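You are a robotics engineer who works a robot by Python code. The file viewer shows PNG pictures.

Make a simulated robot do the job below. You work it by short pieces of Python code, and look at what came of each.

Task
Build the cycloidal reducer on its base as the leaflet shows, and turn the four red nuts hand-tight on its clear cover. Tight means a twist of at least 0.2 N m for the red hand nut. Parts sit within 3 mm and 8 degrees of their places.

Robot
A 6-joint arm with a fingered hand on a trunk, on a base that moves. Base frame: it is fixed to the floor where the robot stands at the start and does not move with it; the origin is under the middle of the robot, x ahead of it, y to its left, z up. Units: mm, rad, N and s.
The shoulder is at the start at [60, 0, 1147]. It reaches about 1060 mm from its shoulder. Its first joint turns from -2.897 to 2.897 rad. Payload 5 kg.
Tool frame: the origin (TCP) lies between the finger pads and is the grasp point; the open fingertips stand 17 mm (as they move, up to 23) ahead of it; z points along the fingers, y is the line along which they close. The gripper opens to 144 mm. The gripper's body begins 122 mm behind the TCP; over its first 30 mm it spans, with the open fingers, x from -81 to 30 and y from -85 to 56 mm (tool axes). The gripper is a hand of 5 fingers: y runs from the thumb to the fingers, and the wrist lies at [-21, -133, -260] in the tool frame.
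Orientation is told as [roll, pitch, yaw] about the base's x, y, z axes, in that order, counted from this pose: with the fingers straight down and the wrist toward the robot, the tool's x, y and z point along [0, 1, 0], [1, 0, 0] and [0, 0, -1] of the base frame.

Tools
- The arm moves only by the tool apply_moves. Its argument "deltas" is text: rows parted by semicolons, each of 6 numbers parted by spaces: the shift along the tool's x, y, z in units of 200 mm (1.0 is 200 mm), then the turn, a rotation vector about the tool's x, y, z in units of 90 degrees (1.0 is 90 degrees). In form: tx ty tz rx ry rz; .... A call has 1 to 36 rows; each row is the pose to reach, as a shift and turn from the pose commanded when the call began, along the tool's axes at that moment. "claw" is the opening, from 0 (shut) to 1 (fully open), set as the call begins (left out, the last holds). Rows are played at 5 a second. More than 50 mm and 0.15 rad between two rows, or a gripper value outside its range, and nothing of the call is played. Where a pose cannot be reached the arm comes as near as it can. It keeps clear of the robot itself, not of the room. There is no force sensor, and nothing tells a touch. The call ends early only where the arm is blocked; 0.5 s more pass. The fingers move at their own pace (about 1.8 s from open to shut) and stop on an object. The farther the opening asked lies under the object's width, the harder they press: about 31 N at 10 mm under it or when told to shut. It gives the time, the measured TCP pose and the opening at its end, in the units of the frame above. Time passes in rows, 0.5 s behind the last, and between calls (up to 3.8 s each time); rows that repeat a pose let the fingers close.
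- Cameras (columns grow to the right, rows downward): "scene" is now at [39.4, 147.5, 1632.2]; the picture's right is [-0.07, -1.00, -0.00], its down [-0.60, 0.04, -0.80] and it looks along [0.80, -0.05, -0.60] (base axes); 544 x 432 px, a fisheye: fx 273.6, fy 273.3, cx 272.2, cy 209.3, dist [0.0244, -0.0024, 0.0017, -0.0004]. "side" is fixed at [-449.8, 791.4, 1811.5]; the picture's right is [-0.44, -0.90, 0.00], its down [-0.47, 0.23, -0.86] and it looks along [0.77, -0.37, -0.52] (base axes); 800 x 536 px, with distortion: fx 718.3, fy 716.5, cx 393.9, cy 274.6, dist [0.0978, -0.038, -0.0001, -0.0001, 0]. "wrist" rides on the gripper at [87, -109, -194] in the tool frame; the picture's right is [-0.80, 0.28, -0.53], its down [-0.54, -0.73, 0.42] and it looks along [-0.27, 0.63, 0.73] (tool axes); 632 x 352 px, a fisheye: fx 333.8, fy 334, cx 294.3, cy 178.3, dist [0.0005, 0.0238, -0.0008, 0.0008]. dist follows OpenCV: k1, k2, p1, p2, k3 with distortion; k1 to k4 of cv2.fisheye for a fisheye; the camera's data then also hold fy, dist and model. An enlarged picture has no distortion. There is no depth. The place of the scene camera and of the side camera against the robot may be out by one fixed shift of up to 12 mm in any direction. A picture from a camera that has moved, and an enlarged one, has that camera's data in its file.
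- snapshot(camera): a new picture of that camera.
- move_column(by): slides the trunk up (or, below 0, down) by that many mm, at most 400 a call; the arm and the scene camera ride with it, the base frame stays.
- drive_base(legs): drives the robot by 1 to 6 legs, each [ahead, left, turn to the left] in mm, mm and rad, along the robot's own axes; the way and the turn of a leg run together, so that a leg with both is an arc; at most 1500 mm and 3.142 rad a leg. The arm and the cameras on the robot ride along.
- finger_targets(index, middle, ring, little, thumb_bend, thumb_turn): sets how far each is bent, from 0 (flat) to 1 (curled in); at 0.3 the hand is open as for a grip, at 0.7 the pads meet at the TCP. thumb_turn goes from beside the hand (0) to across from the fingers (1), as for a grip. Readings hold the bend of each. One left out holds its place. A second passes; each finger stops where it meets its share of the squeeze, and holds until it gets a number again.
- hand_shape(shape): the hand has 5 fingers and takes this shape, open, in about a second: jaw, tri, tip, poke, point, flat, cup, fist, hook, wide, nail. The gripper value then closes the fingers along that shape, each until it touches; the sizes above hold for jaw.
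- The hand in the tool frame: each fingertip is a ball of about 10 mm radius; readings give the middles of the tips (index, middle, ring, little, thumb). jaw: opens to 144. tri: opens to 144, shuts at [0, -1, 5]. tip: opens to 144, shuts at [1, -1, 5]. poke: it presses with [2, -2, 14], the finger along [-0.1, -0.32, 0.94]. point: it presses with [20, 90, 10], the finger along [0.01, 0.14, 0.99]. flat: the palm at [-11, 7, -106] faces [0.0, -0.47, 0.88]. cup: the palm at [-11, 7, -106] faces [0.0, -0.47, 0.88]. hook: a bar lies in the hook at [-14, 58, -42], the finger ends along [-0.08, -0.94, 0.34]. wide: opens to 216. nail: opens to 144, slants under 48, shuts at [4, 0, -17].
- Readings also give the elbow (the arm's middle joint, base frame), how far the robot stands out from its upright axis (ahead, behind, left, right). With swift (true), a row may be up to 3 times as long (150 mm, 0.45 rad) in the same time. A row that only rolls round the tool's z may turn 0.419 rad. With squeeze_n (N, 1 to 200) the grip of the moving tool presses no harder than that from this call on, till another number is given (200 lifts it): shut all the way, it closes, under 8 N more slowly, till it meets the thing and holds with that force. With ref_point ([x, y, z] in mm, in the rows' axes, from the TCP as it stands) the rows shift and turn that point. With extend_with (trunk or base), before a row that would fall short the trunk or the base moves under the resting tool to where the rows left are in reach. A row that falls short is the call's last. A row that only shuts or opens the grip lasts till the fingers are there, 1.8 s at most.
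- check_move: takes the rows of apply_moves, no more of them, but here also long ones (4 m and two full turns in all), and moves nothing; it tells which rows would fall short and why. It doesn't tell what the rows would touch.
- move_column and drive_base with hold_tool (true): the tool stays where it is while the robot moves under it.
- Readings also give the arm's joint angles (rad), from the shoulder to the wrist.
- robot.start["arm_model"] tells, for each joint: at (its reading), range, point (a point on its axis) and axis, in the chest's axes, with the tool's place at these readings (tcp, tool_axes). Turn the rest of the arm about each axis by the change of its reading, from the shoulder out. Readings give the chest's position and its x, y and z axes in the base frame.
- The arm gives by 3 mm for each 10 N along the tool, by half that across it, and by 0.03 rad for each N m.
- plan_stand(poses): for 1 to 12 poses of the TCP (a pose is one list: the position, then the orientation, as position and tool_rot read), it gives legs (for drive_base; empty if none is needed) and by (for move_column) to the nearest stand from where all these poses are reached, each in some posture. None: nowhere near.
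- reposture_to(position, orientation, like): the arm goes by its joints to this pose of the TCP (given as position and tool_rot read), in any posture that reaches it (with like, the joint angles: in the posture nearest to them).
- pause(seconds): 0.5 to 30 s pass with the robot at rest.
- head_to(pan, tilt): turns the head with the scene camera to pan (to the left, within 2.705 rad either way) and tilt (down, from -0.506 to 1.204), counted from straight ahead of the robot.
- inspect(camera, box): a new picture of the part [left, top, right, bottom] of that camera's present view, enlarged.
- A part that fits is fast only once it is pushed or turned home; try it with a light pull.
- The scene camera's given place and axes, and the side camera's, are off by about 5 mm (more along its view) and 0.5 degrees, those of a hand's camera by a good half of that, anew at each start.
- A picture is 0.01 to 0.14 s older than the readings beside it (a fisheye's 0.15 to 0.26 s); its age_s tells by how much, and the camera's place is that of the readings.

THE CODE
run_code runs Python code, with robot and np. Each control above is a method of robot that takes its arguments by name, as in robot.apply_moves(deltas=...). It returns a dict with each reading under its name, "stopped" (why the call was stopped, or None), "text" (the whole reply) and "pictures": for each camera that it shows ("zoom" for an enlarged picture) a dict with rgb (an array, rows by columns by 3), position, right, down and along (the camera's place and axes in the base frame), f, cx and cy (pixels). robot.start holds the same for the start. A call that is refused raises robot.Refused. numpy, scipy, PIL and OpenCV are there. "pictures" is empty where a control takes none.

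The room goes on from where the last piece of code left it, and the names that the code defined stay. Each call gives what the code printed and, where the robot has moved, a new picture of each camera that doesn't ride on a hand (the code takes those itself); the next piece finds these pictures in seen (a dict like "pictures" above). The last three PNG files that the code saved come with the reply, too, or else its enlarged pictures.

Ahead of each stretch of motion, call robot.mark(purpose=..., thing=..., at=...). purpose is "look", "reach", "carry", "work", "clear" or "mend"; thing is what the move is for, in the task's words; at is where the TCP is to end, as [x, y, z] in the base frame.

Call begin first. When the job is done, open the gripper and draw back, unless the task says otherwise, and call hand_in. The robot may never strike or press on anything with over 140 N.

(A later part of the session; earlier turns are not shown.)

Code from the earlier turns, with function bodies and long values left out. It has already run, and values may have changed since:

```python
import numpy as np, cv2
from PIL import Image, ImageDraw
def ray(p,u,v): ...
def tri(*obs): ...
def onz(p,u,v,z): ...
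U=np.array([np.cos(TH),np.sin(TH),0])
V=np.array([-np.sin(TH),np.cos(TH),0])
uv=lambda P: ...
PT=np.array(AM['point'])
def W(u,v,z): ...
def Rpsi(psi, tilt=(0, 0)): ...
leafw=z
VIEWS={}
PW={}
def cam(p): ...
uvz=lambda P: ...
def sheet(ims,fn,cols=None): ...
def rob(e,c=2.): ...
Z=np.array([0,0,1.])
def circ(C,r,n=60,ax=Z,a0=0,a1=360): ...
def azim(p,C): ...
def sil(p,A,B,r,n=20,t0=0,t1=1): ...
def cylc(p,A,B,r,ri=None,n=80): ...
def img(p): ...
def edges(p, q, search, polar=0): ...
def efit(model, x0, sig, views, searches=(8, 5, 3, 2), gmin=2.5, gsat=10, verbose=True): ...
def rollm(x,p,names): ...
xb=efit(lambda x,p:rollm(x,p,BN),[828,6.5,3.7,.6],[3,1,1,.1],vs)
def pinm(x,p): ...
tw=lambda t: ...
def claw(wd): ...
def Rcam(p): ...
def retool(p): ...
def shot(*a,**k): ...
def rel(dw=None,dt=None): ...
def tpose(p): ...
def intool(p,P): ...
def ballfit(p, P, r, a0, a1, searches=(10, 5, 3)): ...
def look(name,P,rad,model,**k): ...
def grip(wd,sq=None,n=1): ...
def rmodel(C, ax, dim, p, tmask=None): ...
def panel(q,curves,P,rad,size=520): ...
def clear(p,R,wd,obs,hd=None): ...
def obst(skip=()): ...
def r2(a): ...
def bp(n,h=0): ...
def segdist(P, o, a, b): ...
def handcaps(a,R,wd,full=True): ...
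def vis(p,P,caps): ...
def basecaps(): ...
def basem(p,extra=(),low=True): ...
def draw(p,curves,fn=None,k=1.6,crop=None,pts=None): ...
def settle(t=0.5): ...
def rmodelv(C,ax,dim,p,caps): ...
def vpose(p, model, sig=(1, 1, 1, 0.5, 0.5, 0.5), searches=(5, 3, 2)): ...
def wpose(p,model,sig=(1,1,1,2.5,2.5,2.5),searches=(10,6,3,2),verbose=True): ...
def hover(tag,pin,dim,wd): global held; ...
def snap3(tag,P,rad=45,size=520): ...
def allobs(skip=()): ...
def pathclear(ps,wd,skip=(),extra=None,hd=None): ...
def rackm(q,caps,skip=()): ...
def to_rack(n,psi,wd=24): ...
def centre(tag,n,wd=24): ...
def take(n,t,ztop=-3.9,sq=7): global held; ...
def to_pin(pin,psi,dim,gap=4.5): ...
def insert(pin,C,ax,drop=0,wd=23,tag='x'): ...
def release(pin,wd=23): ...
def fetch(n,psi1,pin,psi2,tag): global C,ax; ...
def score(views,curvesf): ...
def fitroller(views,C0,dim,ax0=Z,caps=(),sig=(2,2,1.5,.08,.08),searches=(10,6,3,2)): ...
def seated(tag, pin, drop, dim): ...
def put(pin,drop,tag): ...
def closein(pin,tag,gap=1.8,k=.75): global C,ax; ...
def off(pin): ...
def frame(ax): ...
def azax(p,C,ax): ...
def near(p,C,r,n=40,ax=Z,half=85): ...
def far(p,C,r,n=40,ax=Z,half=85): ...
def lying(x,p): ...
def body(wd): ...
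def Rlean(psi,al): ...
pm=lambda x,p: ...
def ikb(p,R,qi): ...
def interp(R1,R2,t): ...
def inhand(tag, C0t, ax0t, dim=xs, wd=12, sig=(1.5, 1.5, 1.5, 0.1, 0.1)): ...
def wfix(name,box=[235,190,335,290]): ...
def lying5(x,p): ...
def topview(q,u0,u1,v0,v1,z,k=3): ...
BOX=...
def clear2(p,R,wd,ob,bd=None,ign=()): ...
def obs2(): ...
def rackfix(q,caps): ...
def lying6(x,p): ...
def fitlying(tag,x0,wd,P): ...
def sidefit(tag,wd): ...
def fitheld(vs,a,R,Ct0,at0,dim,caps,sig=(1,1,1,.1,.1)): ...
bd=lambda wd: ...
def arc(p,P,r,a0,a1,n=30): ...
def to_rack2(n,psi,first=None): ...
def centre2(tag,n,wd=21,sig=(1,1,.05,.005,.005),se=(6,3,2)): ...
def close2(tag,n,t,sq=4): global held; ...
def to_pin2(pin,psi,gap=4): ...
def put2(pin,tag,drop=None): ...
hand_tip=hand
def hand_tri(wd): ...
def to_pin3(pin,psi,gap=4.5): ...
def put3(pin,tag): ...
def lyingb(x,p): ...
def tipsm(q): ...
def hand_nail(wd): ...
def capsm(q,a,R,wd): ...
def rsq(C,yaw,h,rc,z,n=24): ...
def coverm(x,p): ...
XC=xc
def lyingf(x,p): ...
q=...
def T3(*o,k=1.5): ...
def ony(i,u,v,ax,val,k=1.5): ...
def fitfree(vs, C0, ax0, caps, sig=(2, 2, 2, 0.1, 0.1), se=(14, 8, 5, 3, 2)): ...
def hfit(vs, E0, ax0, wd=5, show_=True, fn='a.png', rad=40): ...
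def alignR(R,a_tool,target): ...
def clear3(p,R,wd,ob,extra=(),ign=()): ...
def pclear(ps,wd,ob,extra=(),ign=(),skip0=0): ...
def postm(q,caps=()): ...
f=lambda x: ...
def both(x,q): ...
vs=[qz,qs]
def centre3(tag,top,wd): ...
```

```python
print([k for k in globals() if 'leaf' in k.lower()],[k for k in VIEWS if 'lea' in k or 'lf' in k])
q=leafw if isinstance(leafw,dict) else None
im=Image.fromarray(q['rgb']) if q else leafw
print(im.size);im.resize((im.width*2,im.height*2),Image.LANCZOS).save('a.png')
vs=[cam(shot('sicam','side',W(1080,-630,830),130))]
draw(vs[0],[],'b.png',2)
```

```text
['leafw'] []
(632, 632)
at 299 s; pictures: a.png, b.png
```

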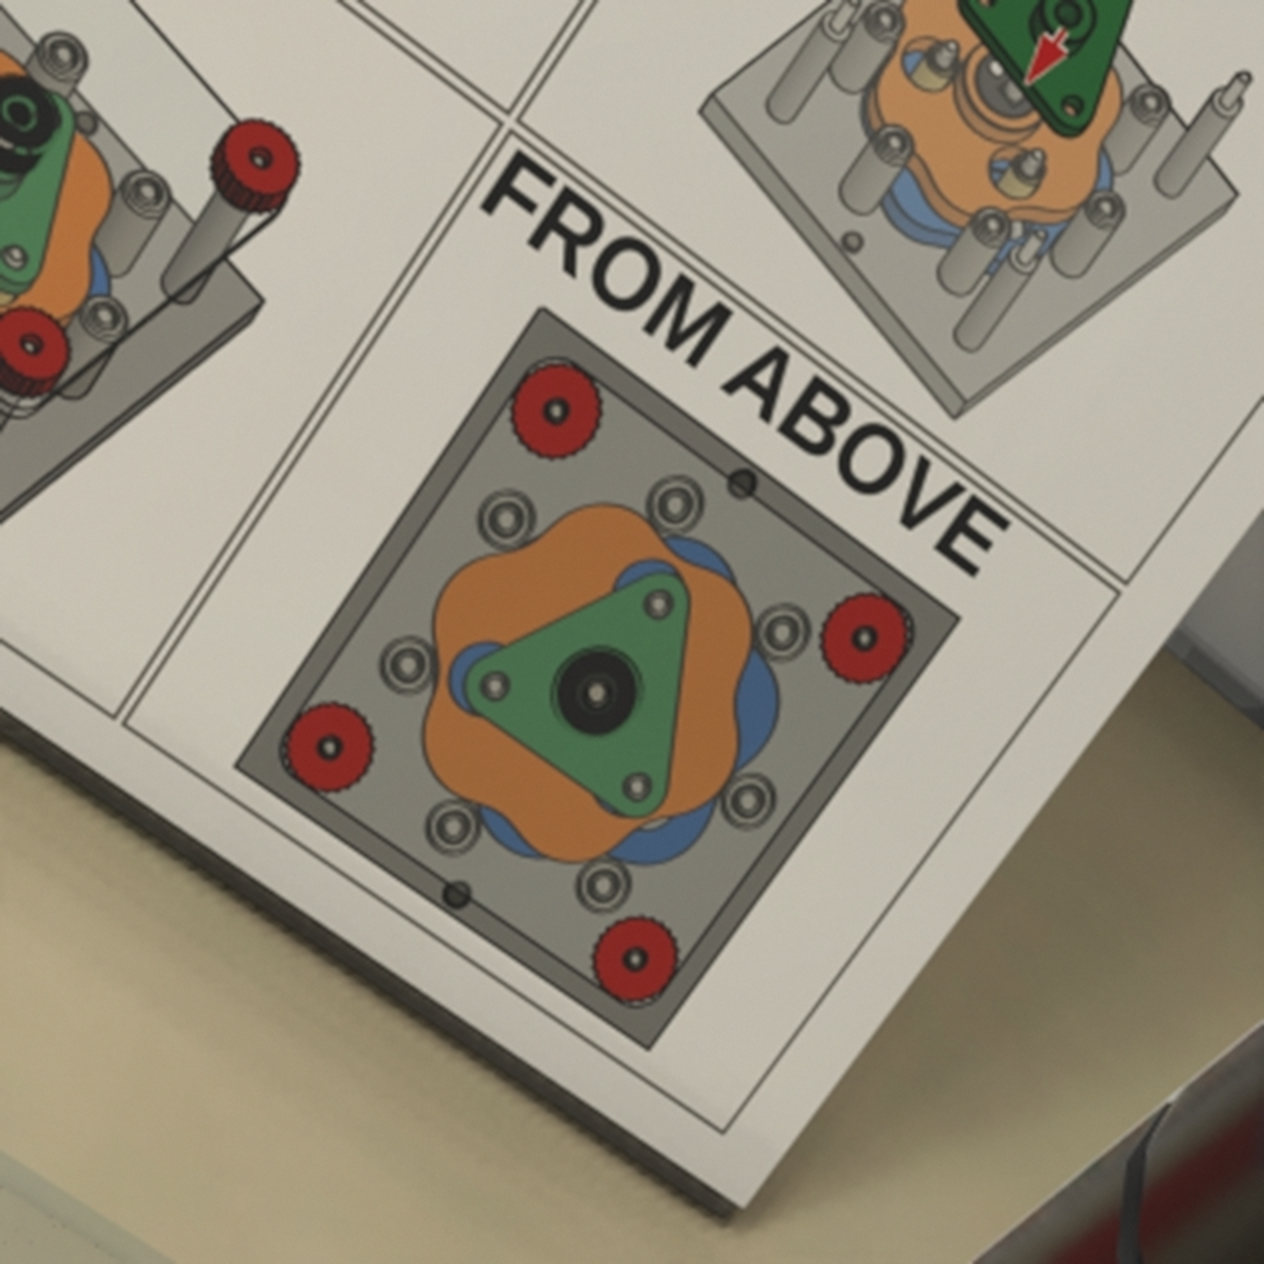

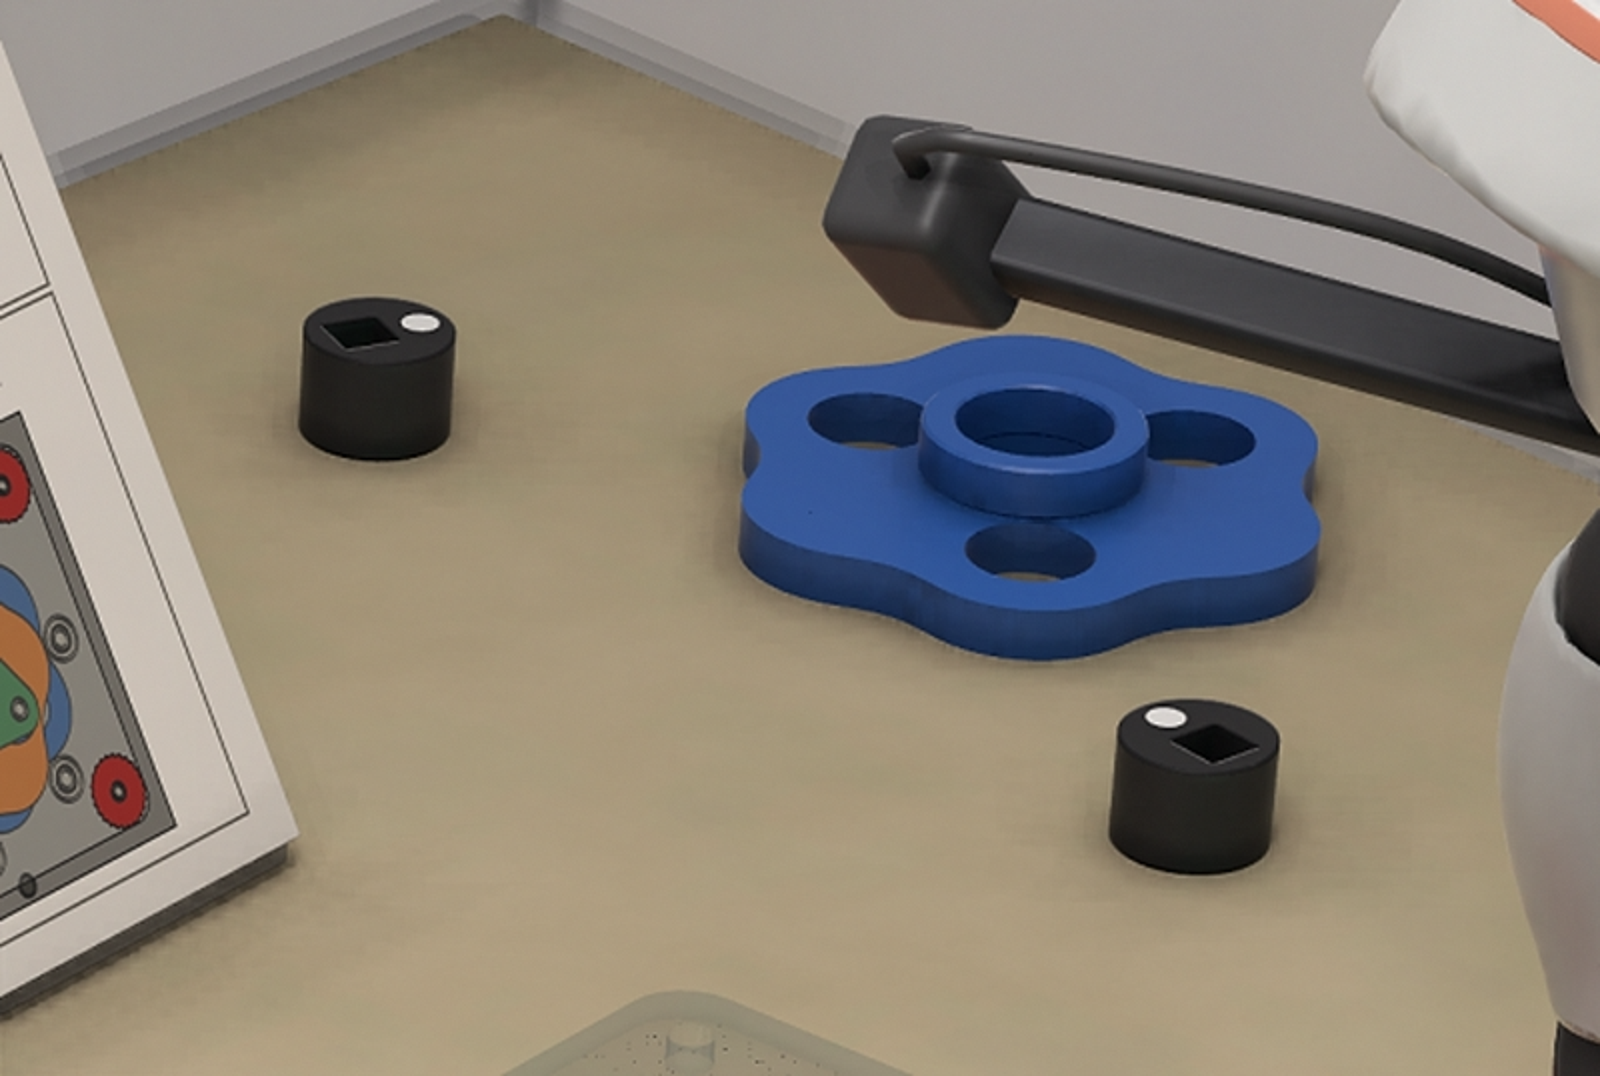

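```python
def hd(a): return U*np.cos(a)+V*np.sin(a)
def camm(C,a,dim,p,ax=Z):
    # C: centre of the cam's top; a: heading of the dot (bench frame) or a 3-vector
    r,h,e,s,d,rd=dim;X=hd(a) if np.isscalar(a) else a;X=X-ax*np.dot(X,ax);X=X/np.linalg.norm(X);Y=np.cross(ax,X);B=C-ax*h;H=C-e*X;t=np.linspace(-.8,.8,10)[:,None]
    return sil(p,B,C,r,12,.1,.9)+[far(p,C,r-.2,30,ax,half=88),near(p,C,r-.3,30,ax,half=80),near(p,B+ax*.3,r,30,ax,half=80),circ(C+d*X,rd,30,ax)]+[H+s*(A+t*B_) for A,B_ in((X,Y),(-X,Y),(Y,X),(-Y,X))]
def cyc(Rr,e,R=56,n=180):
    t=np.linspace(0,2*np.pi,n,endpoint=False);P=R*np.exp(1j*t)+e*np.exp(7j*t);dP=1j*R*np.exp(1j*t)+7j*e*np.exp(7j*t)
    return P+1j*dP/np.abs(dP)*Rr,-1j*dP/np.abs(dP)
def discm(C,a,dim,p,ax=Z,caps=()):
    # C: centre of the disc's underside; a: heading of a hole
    Rr,e,t1,t2,rh,rb,rho,ph=dim;X=hd(a) if np.isscalar(a) else a;X=X-ax*np.dot(X,ax);X=X/np.linalg.norm(X);Y=np.cross(ax,X)
    P,N=cyc(Rr,e);P=P*np.exp(1j*ph);N=N*np.exp(1j*ph);L=lambda c:np.outer(c.real,X)+np.outer(c.imag,Y);o=[C+L(P)+ax*t1,C+L(P)]
    o+=[circ(C+ax*t1+30*(X*np.cos(k)+Y*np.sin(k)),rho,36,ax) for k in np.radians([0,120,240])]
    o+=[far(p,C+ax*t2,rh-.2,30,ax,half=88),near(p,C+ax*t2,rh-.3,30,ax),near(p,C+ax*t1,rh,30,ax,half=80),circ(C+ax*t2,rb,48,ax)]+sil(p,C+ax*t1,C+ax*t2,rh,6,.2,.8)
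    return o,(L(N)*(p['position']-o[1])).sum(1)>0.15*np.linalg.norm(p['position']-C)
def discmask(C,a,dim,p,ax=Z,caps=()):
    o,front=discm(C,a,dim,p,ax);M=[]
    for i,c in enumerate(o):
        m=np.ones(len(c))
        if i==1: m=front*1.
        if i in(0,2,3,4):
            d=p['position']-c;hit=np.zeros(len(c),bool)
            for z in np.linspace(0,dim[3]-dim[2],6):
                X=c+d*(z/(d@ax))[:,None]-C;hit|=np.linalg.norm(X-np.outer(X@ax,ax),axis=1)<dim[4]+.7
            m=m*~hit
        M.append(m*vis(p,c,caps) if caps else m)
    return M
q=vs[0];P_=lambda u,v,z:onz(q,u/2,v/2,z)
CAM={}
for n,c,dt in (('cam1',(379,326),(421,323)),('cam2',(1197,731),(1165,717))):
    C0=P_(*c,838.8);a0=np.arctan2(*uv(P_(*dt,838.8)-C0)[::-1]);qq=cam(shot('si'+n,'side',C0-Z*8,62))
    x=efit(lambda x,p:camm(W(x[0],x[1],820.5+x[4]),x[2],x[3:],p),np.r_[uv(C0),a0,12,18,4,4.8,7.5,3],[2,2,.2,.5,1,.5,.3,.5,.3],[qq],(6,4,3,2),gmin=1,gsat=5);CAM[n]=x;print(n,x,np.degrees(x[2]))
C0=P_(1034,424,838.8);C0[2]=820.5;a0=np.arctan2(*uv(P_(1030,551,829.5)-C0)[::-1]);qq=cam(shot('siblue','side',C0+Z*8,72))
x=np.r_[uv(C0),a0,8.5,4,9,18,17.5,12.4,10.7,0]
for it in range(2):
    M=discmask(W(x[0],x[1],820.5),x[2],x[3:],qq)
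    x=efit(lambda x,p:list(zip(discm(W(x[0],x[1],820.5),x[2],x[3:],p)[0],M)),x,[2,2,.1,1,.5,1,1,.5,.5,.5,.05],[qq],(10,6,4,3,2),gmin=1,gsat=5)
XD=x;print('blue',x,np.degrees(x[2]),np.degrees(x[-1]))
sheet([panel(cam(VIEWS['si'+n]),camm(W(c[0],c[1],820.5+c[4]),c[2],c[3:],qq),W(c[0],c[1],830),22,600) for n,c in CAM.items()],'a.png')
draw(qq,list(zip(discm(W(x[0],x[1],820.5),x[2],x[3:],qq)[0],M)),'b.png',1.6)
```

```text
sicam1 med 0.21 inl 175/184
cam1 [1164.3  -607.76   -1.94   12.44   18.26    3.4     4.78    7.4     3.23] -111.08565444280248
sicam2 med 0.23 inl 169/184
cam2 [ 979.11 -599.35   -0.09   12.46   18.26    3.38    4.75    7.43    3.23] -5.359375379332316
siblue med 0.20 inl 466/618
siblue med 0.20 inl 470/618
blue [1070.97 -664.16    2.3     8.71    3.45    8.93   17.45   18.65   12.82   10.44    0.  ] 131.66181808980113 0.008282436199906297
at 299 s; pictures: a.png, b.png
```

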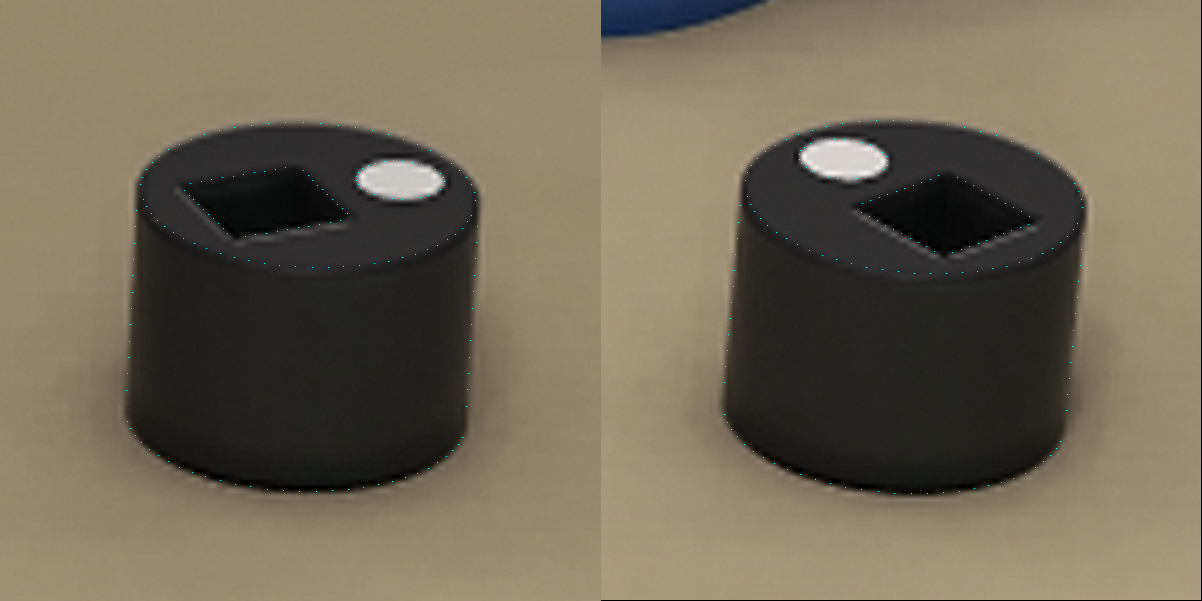

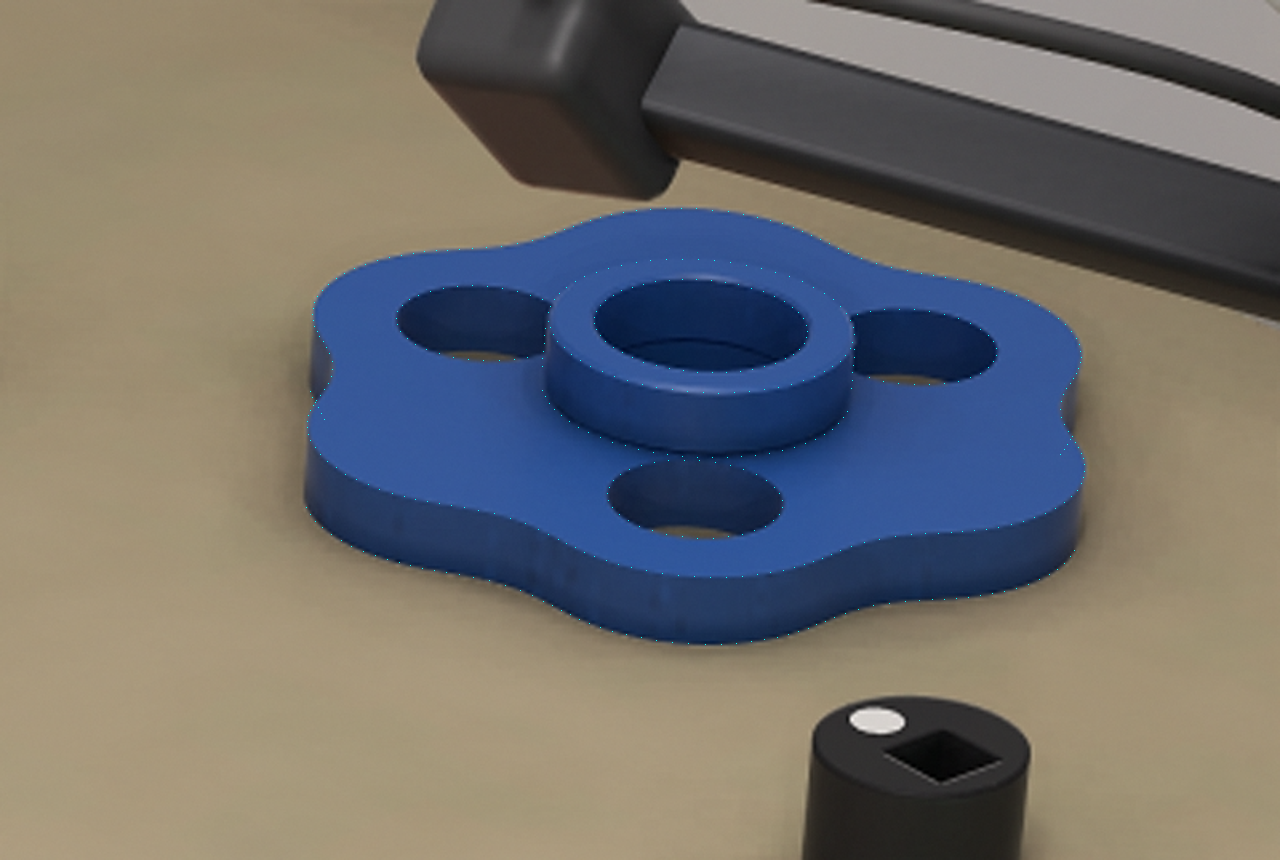

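```python
CD=np.array([12.45,18.2,3.42,4.77,7.42,3.23]);DD=XD[3:].copy();DD[-1]=0
def sqm(x,p):
    # x: heading, half size, top height, du, dv
    C=bp('shaft')+U*x[3]+V*x[4];o=[];cs=[C+x[1]*2**.5*hd(x[0]+np.pi/4+k*np.pi/2) for k in range(4)];d=p['position']-C
    fv=[np.dot(hd(x[0]+k*np.pi/2),d)>0 for k in range(4)];t=np.linspace(.1,.9,10)[:,None]
    for k in range(4):
        if fv[k] or fv[(k+1)%4]: o.append(cs[k]+Z*x[2]*t)
        if fv[k]: o+=[cs[k-1]+(cs[k]-cs[k-1])*t+Z*x[2],cs[k-1]+(cs[k]-cs[k-1])*t]
    return o
sv=[vpose(VIEWS['sii0a'],lambda q:basem(q)),vpose(VIEWS['sci0a'],lambda q:basem(q)),vpose(VIEWS['scn12'],lambda q:basem(q)),cam(VIEWS['wn13'])]
bc=[v for k,v in basecaps().items() if k not in('shaft','shafts','sq')]
x0=np.array([0.004,4.4,38,0,0]);M={id(q):[vis(q,c,bc) for c in sqm(x0,q)] for q in sv}
x=efit(lambda x,q:list(zip(sqm(x,q),M[id(q)])),x0,[.1,.3,1,.2,.2],sv,(5,3,2),gmin=1.5,gsat=6);print(x,np.degrees(x[0]));SQ=x
sheet([panel(q,list(zip(sqm(x,q),M[id(q)])),bp('shaft',28),32,470) for q in sv],'a.png')
c1=cam(shot('sicor','side',W(1245,-735,900),200));c2=cam(shot('sccor','scene',W(1245,-735,1250),200));c3=cam(shot('siwal','side',W(760,-735,820),200))
for q in (c1,c2,c3): print(q['rgb'].shape)
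L=lambda A,B:A+np.linspace(0,1,60)[:,None]*(B-A)
cv=[L(W(1245,-735,820),W(1245,-735,1500)),L(W(622,-735,820.5),W(1245,-735,820.5))]
sheet([draw(c1,cv,None,1),draw(c2,cv,None,1),draw(c3,cv,None,1)],'b.png',2)
```

```text
sii0a med 0.92 inl 15/70; sci0a med 0.48 inl 57/70; scn12 med 0.44 inl 58/70; wn13 med 0.42 inl 59/70
[ 0.05  4.34 36.2   0.09 -0.09] 3.055774514341627
(538, 800, 3)
(544, 544, 3)
(538, 800, 3)
at 299 s; pictures: a.png, b.png
```

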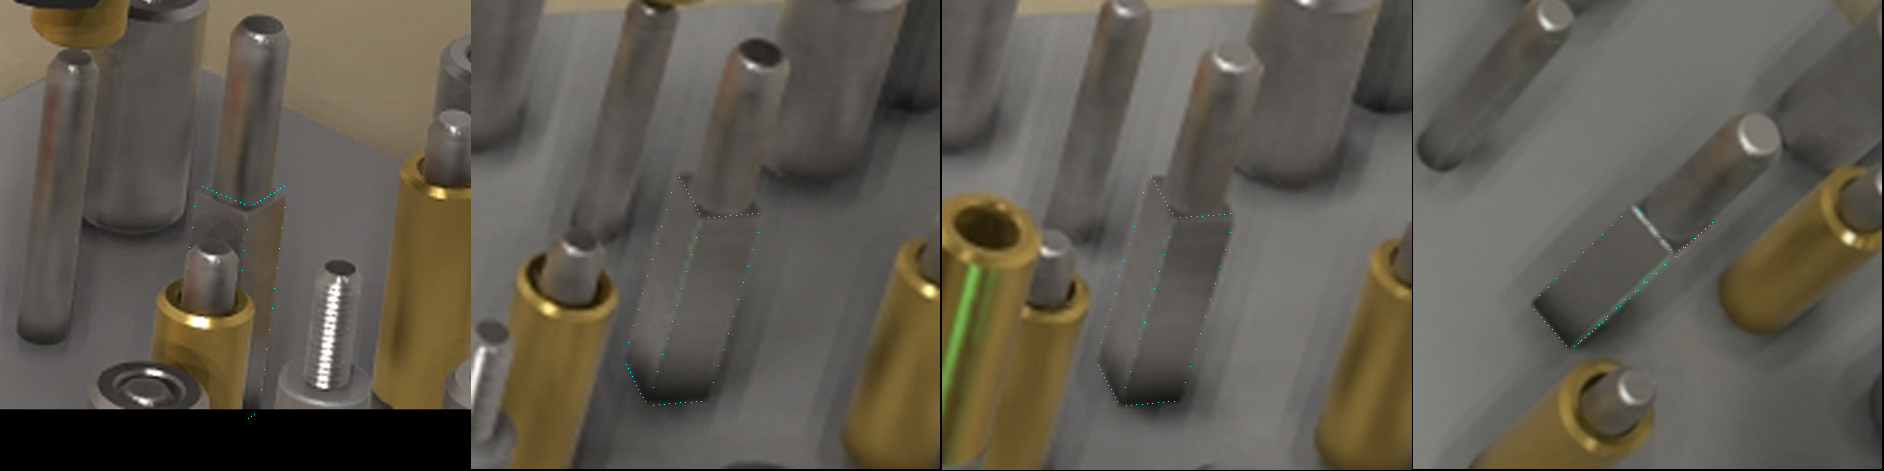

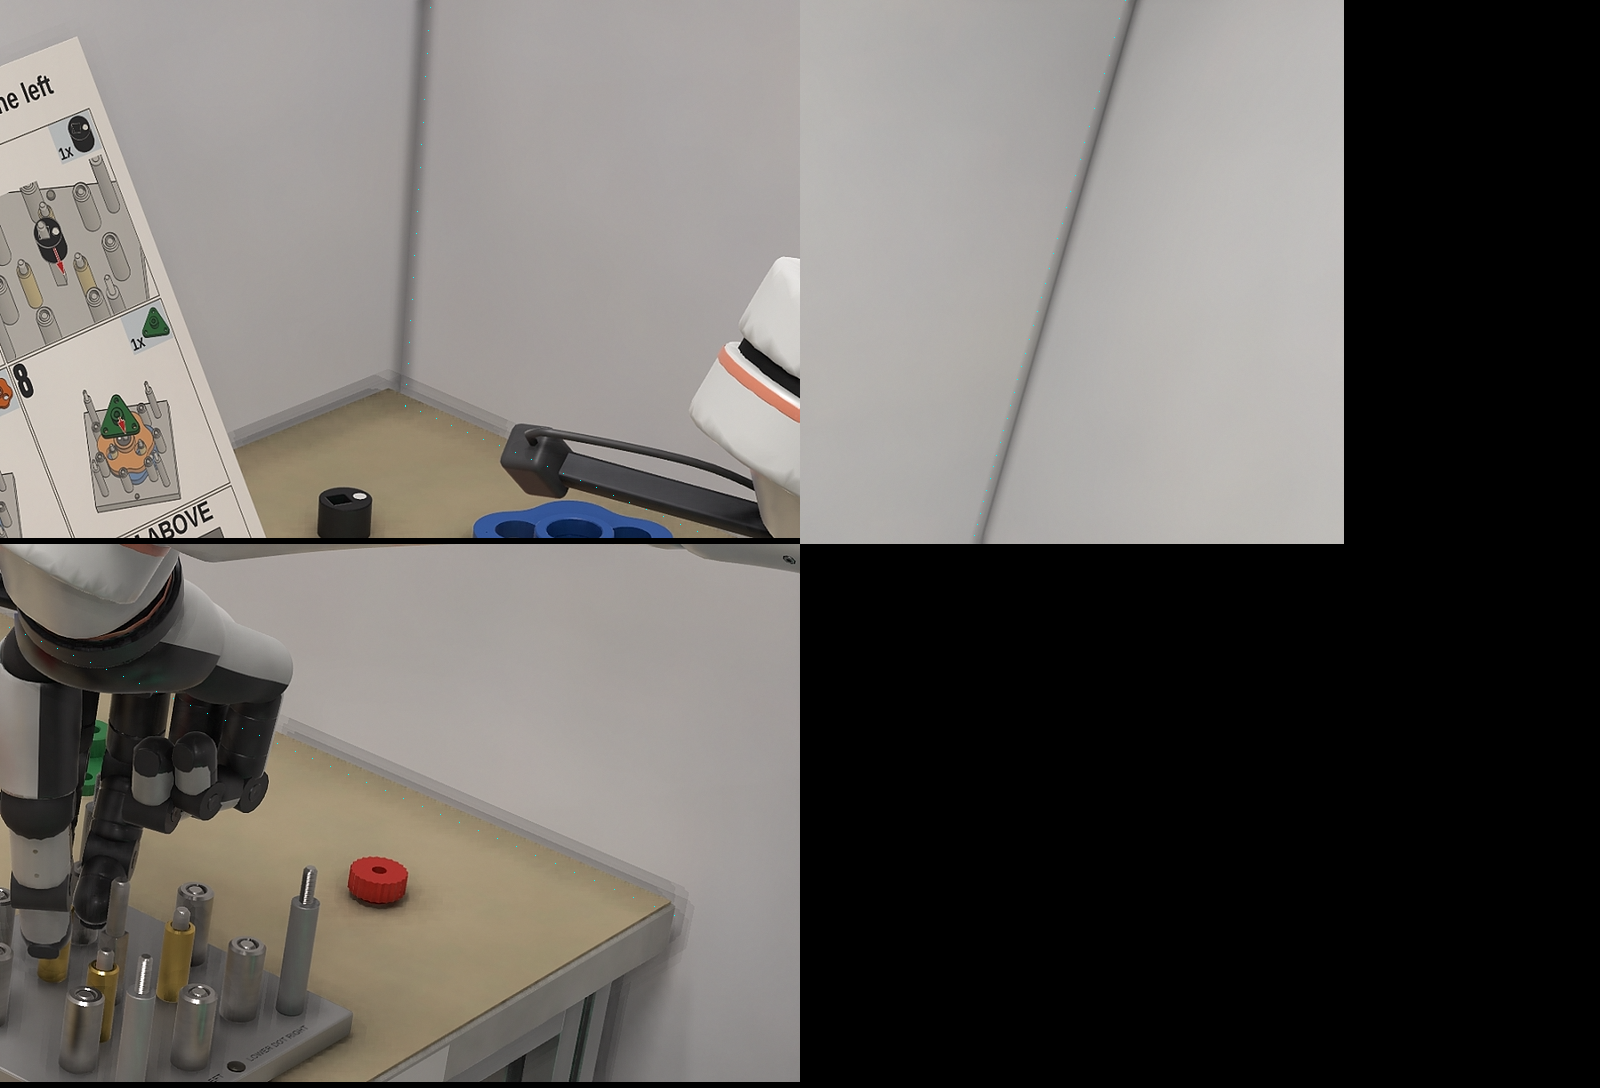

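```python
A=[];b=[]
for q,pts in((c1,[(423,30),(403,350)]),(c2,[(1131-800,10),(986-800,530)])):
    for pt in pts:
        o,d=ray(q,*pt);n=np.array([-d[1],d[0]]);n/=np.linalg.norm(n);A.append(n);b.append(n@o[:2])
X=np.linalg.lstsq(np.array(A),np.array(b),rcond=None)[0];print('corner',uv(np.r_[X,0]))
print('mat corner',uvz(onz(c1,388,389,820.5)),uvz(onz(c3,670,903-544,820.5)))
def minz(hd_,wd,R,C,off,ob,marg=1.5):
    # lowest TCP height with the tool point off over C
    for z in np.arange(910,840,-.5):
        p=C-R@off;p[2]=z;c=clear(p,R,wd,ob,hd_)
        if c[0]<marg: return z+.5,c[1:]
    return z,None
ob=allobs(['shaft','sq']);ob['shaft']=(bp('shaft'),3.8,894.2)
for nm,dv in(('lower',-3.45),('upper',3.45)):
    C=bp([0,dv]);print(nm)
    for psi in range(-150,66,10):
        R=Rpsi(psi);print(psi,'tri',minz(hand_tri,22,R,C,np.array([-.2,2.5,0]),ob),'tip',minz(hand_tip,26,R,C,np.array([.5,-.8,0]),ob),'nail',minz(hand_nail,26,R,C,np.array([3,0,0.]),ob))
```

```text
corner [1269.88 -758.32]
mat corner [1264.29 -742.62  820.5 ] [ 629.51 -743.26  820.5 ]
lower
-150 tri (np.float64(893.5), ('I2', 0)) tip (np.float64(889.5), ('I2', 0)) nail (np.float64(867.0), ('I0', 3))
-140 tri (np.float64(892.5), ('I2', 0)) tip (np.float64(892.5), ('I2', 0)) nail (np.float64(870.5), ('I2', 0))
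-130 tri (np.float64(890.0), ('I2', 0)) tip (np.float64(893.5), ('I2', 0)) nail (np.float64(872.5), ('I2', 0))
-120 tri (np.float64(886.5), ('I2', 5)) tip (np.float64(893.5), ('I2', 0)) nail (np.float64(872.5), ('I2', 0))
-110 tri (np.float64(891.5), ('I2', 5)) tip (np.float64(893.0), ('I2', 0)) nail (np.float64(872.5), ('I2', 0))
-100 tri (np.float64(893.0), ('I2', 5)) tip (np.float64(891.0), ('I2', 0)) nail (np.float64(871.5), ('I2', 0))
-90 tri (np.float64(893.5), ('I2', 5)) tip (np.float64(883.5), ('I2', 0)) nail (np.float64(867.5), ('I1', 3))
-80 tri (np.float64(893.5), ('I2', 5)) tip (np.float64(889.0), ('I1', 3)) nail (np.float64(871.0), ('I1', 3))
-70 tri (np.float64(892.0), ('I2', 5)) tip (np.float64(891.5), ('I1', 3)) nail (np.float64(872.0), ('I1', 3))
-60 tri (np.float64(892.5), ('I1', 3)) tip (np.float64(891.5), ('I1', 3)) nail (np.float64(871.5), ('I1', 3))
-50 tri (np.float64(891.5), ('I1', 3)) tip (np.float64(890.5), ('I1', 3)) nail (np.float64(869.5), ('I1', 3))
-40 tri (np.float64(891.0), ('I0', 0)) tip (np.float64(886.5), ('I1', 3)) nail (np.float64(864.0), ('I1', 3))
-30 tri (np.float64(892.5), ('I0', 0)) tip (np.float64(878.0), ('I1b', 3)) nail (np.float64(860.0), ('R6', 0))
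-20 tri (np.float64(892.5), ('I0', 0)) tip (np.float64(887.0), ('I0', 0)) nail (np.float64(860.0), ('I0b', 0))
-10 tri (np.float64(891.0), ('I0', 0)) tip (np.float64(891.5), ('I0', 0)) nail (np.float64(869.0), ('I0', 0))
0 tri (np.float64(887.5), ('I0', 0)) tip (np.float64(893.0), ('I0', 0)) nail (np.float64(872.0), ('I0', 0))
10 tri (np.float64(882.5), ('I0', 5)) tip (np.float64(893.0), ('I0', 0)) nail (np.float64(872.5), ('I0', 0))
20 tri (np.float64(889.5), ('I0', 5)) tip (np.float64(892.5), ('I0', 0)) nail (np.float64(872.5), ('I0', 0))
30 tri (np.float64(892.0), ('I0', 5)) tip (np.float64(889.5), ('I2', 3)) nail (np.float64(871.0), ('I2', 3))
40 tri (np.float64(893.0), ('I0', 5)) tip (np.float64(892.5), ('I2', 3)) nail (np.float64(872.5), ('I2', 3))
50 tri (np.float64(893.0), ('I2', 3)) tip (np.float64(893.0), ('I2', 3)) nail (np.float64(873.0), ('I2', 3))
60 tri (np.float64(893.0), ('I2', 3)) tip (np.float64(893.0), ('I2', 3)) nail (np.float64(873.0), ('I2', 3))
upper
-150 tri (np.float64(890.5), ('I2', 0)) tip (np.float64(879.0), ('I0b', 3)) nail (np.float64(857.5), ('FLs', 9))
-140 tri (np.float64(890.0), ('I2', 0)) tip (np.float64(885.5), ('I2', 0)) nail (np.float64(860.0), ('I2b', 0))
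-130 tri (np.float64(887.0), ('I2', 0)) tip (np.float64(890.5), ('I2', 0)) nail (np.float64(869.0), ('I2', 0))
-120 tri (np.float64(881.5), ('I2', 0)) tip (np.float64(892.0), ('I2', 0)) nail (np.float64(871.5), ('I2', 0))
-110 tri (np.float64(882.5), ('I2', 5)) tip (np.float64(891.5), ('I2', 0)) nail (np.float64(872.0), ('I2', 0))
-100 tri (np.float64(888.0), ('I2', 5)) tip (np.float64(889.5), ('I2', 0)) nail (np.float64(871.0), ('I2', 0))
-90 tri (np.float64(890.5), ('I2', 5)) tip (np.float64(885.0), ('I1', 3)) nail (np.float64(868.0), ('I1', 3))
-80 tri (np.float64(891.0), ('I2', 5)) tip (np.float64(890.5), ('I1', 3)) nail (np.float64(871.5), ('I1', 3))
-70 tri (np.float64(892.5), ('I1', 3)) tip (np.float64(892.5), ('I1', 3)) nail (np.float64(872.5), ('I1', 3))
-60 tri (np.float64(893.0), ('I1', 3)) tip (np.float64(893.0), ('I1', 3)) nail (np.float64(873.0), ('I1', 3))
-50 tri (np.float64(893.0), ('I1', 3)) tip (np.float64(893.0), ('I1', 3)) nail (np.float64(872.5), ('I1', 3))
-40 tri (np.float64(892.5), ('I1', 3)) tip (np.float64(892.5), ('I1', 3)) nail (np.float64(871.0), ('I1', 3))
-30 tri (np.float64(892.0), ('I0', 0)) tip (np.float64(890.0), ('I1', 3)) nail (np.float64(867.0), ('I1', 3))
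-20 tri (np.float64(890.5), ('I0', 0)) tip (np.float64(892.0), ('I0', 0)) nail (np.float64(870.5), ('I0', 0))
-10 tri (np.float64(885.5), ('I0', 0)) tip (np.float64(893.0), ('I0', 0)) nail (np.float64(872.5), ('I0', 0))
0 tri (np.float64(885.5), ('I0', 5)) tip (np.float64(893.0), ('I0', 0)) nail (np.float64(872.5), ('I0', 0))
10 tri (np.float64(890.5), ('I0', 5)) tip (np.float64(891.5), ('I0', 0)) nail (np.float64(872.0), ('I0', 0))
20 tri (np.float64(892.5), ('I0', 5)) tip (np.float64(887.5), ('I0', 0)) nail (np.float64(869.5), ('I0', 0))
30 tri (np.float64(893.0), ('I0', 5)) tip (np.float64(877.5), ('I2b', 3)) nail (np.float64(862.0), ('I2', 3))
40 tri (np.float64(892.0), ('I0', 5)) tip (np.float64(886.5), ('I2', 3)) nail (np.float64(869.0), ('I2', 3))
50 tri (np.float64(891.0), ('I2', 3)) tip (np.float64(890.5), ('I2', 3)) nail (np.float64(871.5), ('I2', 3))
60 tri (np.float64(892.0), ('I2', 3)) tip (np.float64(891.5), ('I2', 3)) nail (np.float64(872.0), ('I2', 3))
at 299 s; pictures: none, as the robot has not moved
```

```python
print([k for k in VIEWS if k.startswith('sc') or k.startswith('c')][-40:])
l1=cam(shot('silf','side',W(1110,-470,950),230));l2=cam(shot('sclf','scene',W(1110,-470,950),190))
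draw(l1,[],'a.png',1.6);draw(l2,[],'b.png',2);draw(cam(VIEWS['scn12']),[],'c.png',.3)
```

```text
['ctray', 'cpeg', 'sc25', 'cn', 'sc30', 'sc31', 'sc33', 'sc34', 'sc35', 'sc36', 'sc41', 'sc43', 'sc44', 'sc45', 'sc46', 'sc49', 'sc50', 'sc53', 'sc54', 'sc58', 'sc59', 'sc59r', 'sc60', 'scb3', 'scb4', 'scn1', 'scn2', 'scn3', 'scc2', 'scn4', 'scn5', 'scn6', 'scn7', 'scn8', 'scn11', 'scn12', 'scn15', 'sci0a', 'sci0ar', 'sccor']
at 299 s; pictures: a.png, b.png, c.png
```

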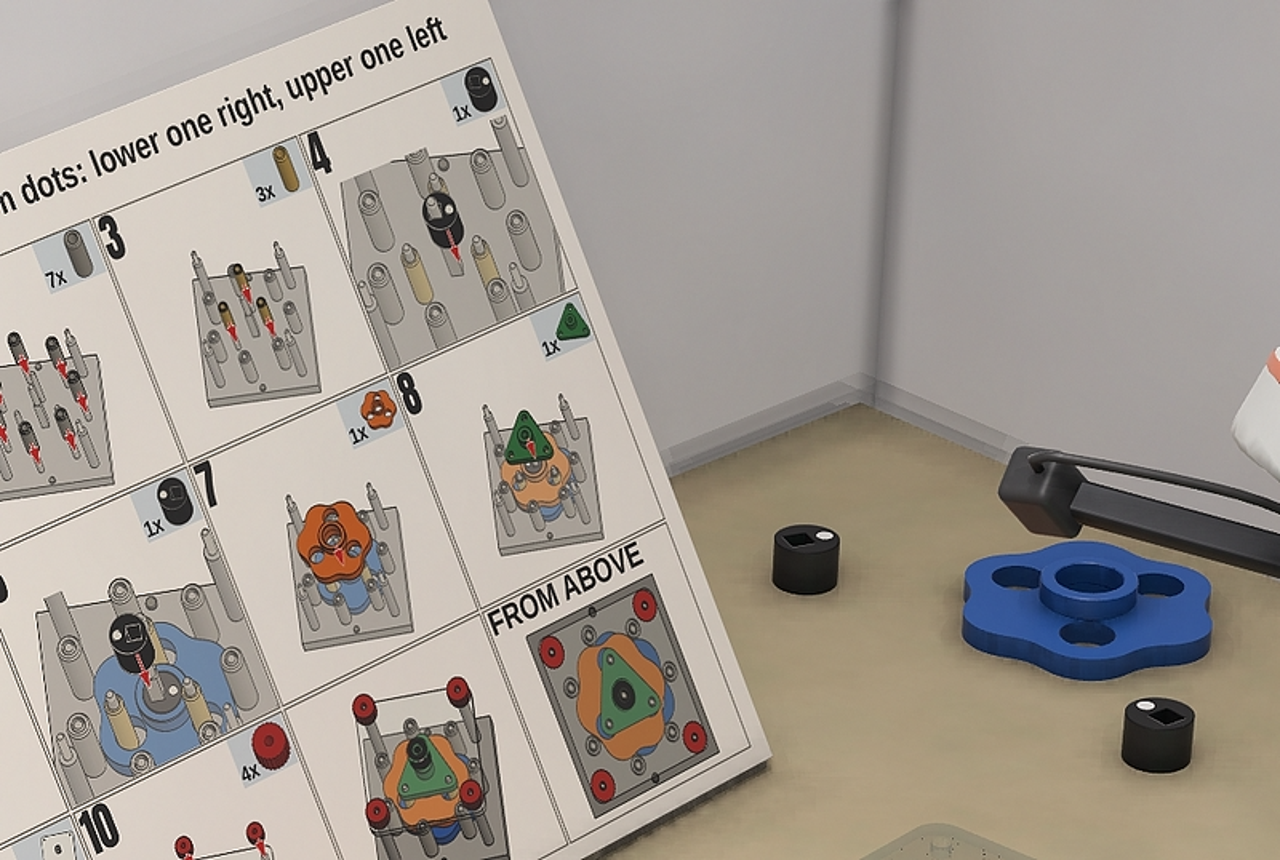

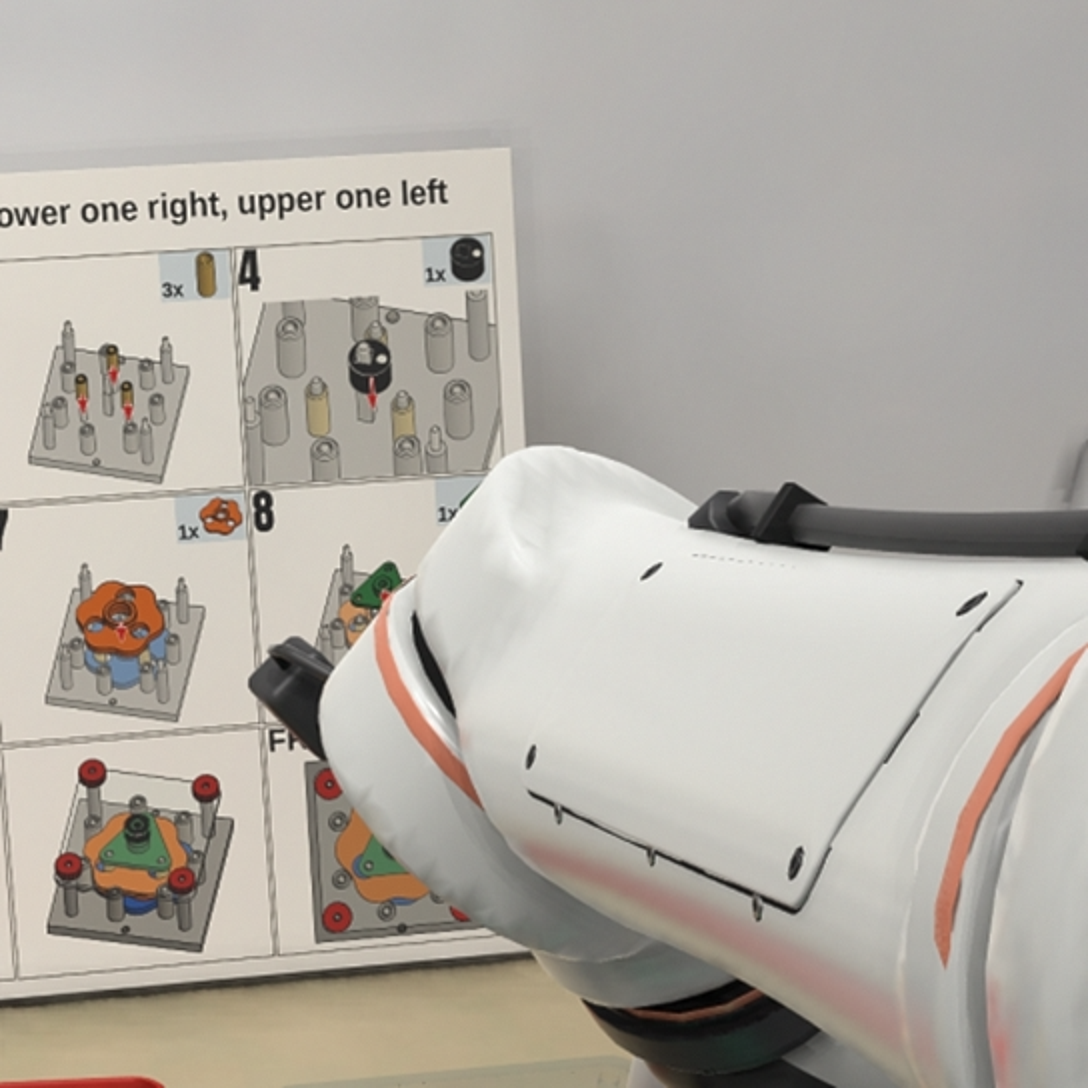

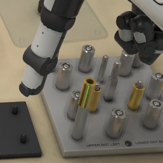

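```python
TR,e=tri((c1,(78,37)),(l2,(511/2,147/2)));print('top right',uvz(TR),e)
Pm,e=tri((l1,(578/1.6,290/1.6)),(l2,(507/2,470/2)));print(uvz(Pm),e)
Pa,e=tri((l1,(95/1.6,215/1.6)),(l2,(0,262/2)));
Pb,e=tri((l1,(283/1.6,708/1.6)),(l2,(4/2,748/2)));print('grid',uvz(Pb),e)
Pc,e=tri((l1,(303/1.6,132/1.6)),(l2,(234/2,247/2)));print('grid',uvz(Pc),e)
BRc=onz(l1,771/1.6,757/1.6,826);print('bottom right',uvz(BRc))
n=np.cross(TR-BRc,Pb-BRc);n/=np.linalg.norm(n);n*=np.sign(n[2]);ex=np.cross(n,(TR-BRc)/np.linalg.norm(TR-BRc));ex*=np.sign(ex@V)
print('normal',uvz(n),'along',uvz(ex),'len',np.linalg.norm(TR-BRc),'Pc off',n@(Pc-BRc))
LEAF=(BRc,ex,(TR-BRc)/np.linalg.norm(TR-BRc),n,430,np.linalg.norm(TR-BRc))
def leafd(P):
    d=P-LEAF[0];a=d@LEAF[1];b=d@LEAF[2];c=d@LEAF[3]
    return np.sqrt(np.maximum(0,np.maximum(-a,a-LEAF[4]))**2+np.maximum(0,np.maximum(-b,b-LEAF[5]))**2+np.maximum(0,c)**2)
def clear3(p,R,wd,ob,extra=(),ign=()):
    bd=lambda w:body(w)+list(extra);best=clear(p,R,wd,ob,bd) if ob else (1e9,)
    for i,(a,b,r) in enumerate(bd(wd)):
        P=(np.array(a)+np.linspace(0,1,12)[:,None]*(np.array(b,float)-a))@R.T+p;u=P@U;v=P@V
        for n,B in BOX.items():
            if n in ign: continue
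            d=np.sqrt(np.maximum(0,np.maximum(B[0]-u,u-B[1]))**2+np.maximum(0,np.maximum(B[2]-v,v-B[3]))**2+np.maximum(0,P[:,2]-B[4])**2).min()-r
            if d<best[0]: best=(round(d,1),n,i)
        for d,n in (((v+752).min()-r,'wall'),((1266-u).min()-r,'back wall'),(leafd(P).min()-r,'leaflet')):
            if d<best[0]: best=(round(d,1),n,i)
    return best
hand=hand_nail
def lowob():
    o={n:(W(c[0],c[1],0),12.5,838.7) for n,c in CAM.items()};o['blue']=(W(*XD[:2],0),51,829.5);o['bluehub']=(W(*XD[:2],0),18.7,838);o['green']=(PW['greenhub'],40,827);o['greenhub']=(PW['greenhub'],13,837.5);o['knob']=(W(*XC[:2],0),13,839.3)
    return o
for psi in (-60,-50,-45,-40,-35,-30,-20,0,9):
    R=Rpsi(psi);p=W(*CAM['cam1'][:2],830.5)-R@np.array([3,0,0.]);o=lowob();o.pop('cam1');print('cam1',psi,clear3(p,R,36,o,ign=['bench']))
for psi in (-78,-30,-25,-20,-15):
  for al in (0,-8):
    R=Rlean(psi,al);p=W(*XD[:2],834)-R@np.array([3,0,-4.]);o=lowob();o.pop('blue');o.pop('bluehub');print('blue',psi,al,clear3(p,R,46,o,ign=['bench']))
print(np.linalg.norm(PT[3]-PT[1]),np.linalg.norm(PT[5]-PT[3]),PT)
```

```text
top right [1212.15 -472.81 1085.62] [0.3, 0.3]
[1154.89 -471.4   982.96] [0.4, 0.4]
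grid [1091.65 -276.13  906.34] [0.2, 0.2]
grid [1184.19 -366.13 1060.6 ] [0.3, 0.3]
bottom right [1064.03 -487.01  826.  ]
normal [-0.86 -0.08  0.5 ] along [-0.09  1.   -0.  ] len 299.240124398889 Pc off 3.584858343623196
cam1 -60 (np.float64(-26.0), 'leaflet', 18)
cam1 -50 (np.float64(-10.3), 'leaflet', 18)
cam1 -45 (np.float64(0.1), 'leaflet', 18)
cam1 -40 (np.float64(10.5), 'leaflet', 18)
cam1 -35 (np.float64(20.8), 'leaflet', 18)
cam1 -30 (np.float64(30.8), 'leaflet', 18)
cam1 -20 (np.float64(27.8), 'blue', 4)
cam1 0 (np.float64(16.5), 'blue', 4)
cam1 9 (np.float64(14.8), 'blue', 4)
blue -78 0 (np.float64(7.8), 'wall', 17)
blue -78 -8 (np.float64(11.0), 'wall', 17)
blue -30 0 (np.float64(-8.9), 'wall', 17)
blue -30 -8 (np.float64(4.6), 'wall', 17)
blue -25 0 (np.float64(-7.7), 'wall', 17)
blue -25 -8 (np.float64(6.3), 'wall', 13)
blue -20 0 (np.float64(-6.0), 'wall', 17)
blue -20 -8 (np.float64(7.9), 'wall', 13)
blue -15 0 (np.float64(-3.8), 'wall', 17)
blue -15 -8 (np.float64(10.1), 'wall', 13)
355.82558929902723 412.1069764029723 [[  59.8    1.1 -171.4]
 [  59.7    1.3    0.3]
 [  71.1  -34.3   99.6]
 [ 108.7 -152.1  317.6]
 [ 150.4 -282.6  316.3]
 [ 231.5 -536.5  234. ]
 [ 273.6 -536.6  178.1]]
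at 299 s; pictures: none, as the robot has not moved
```

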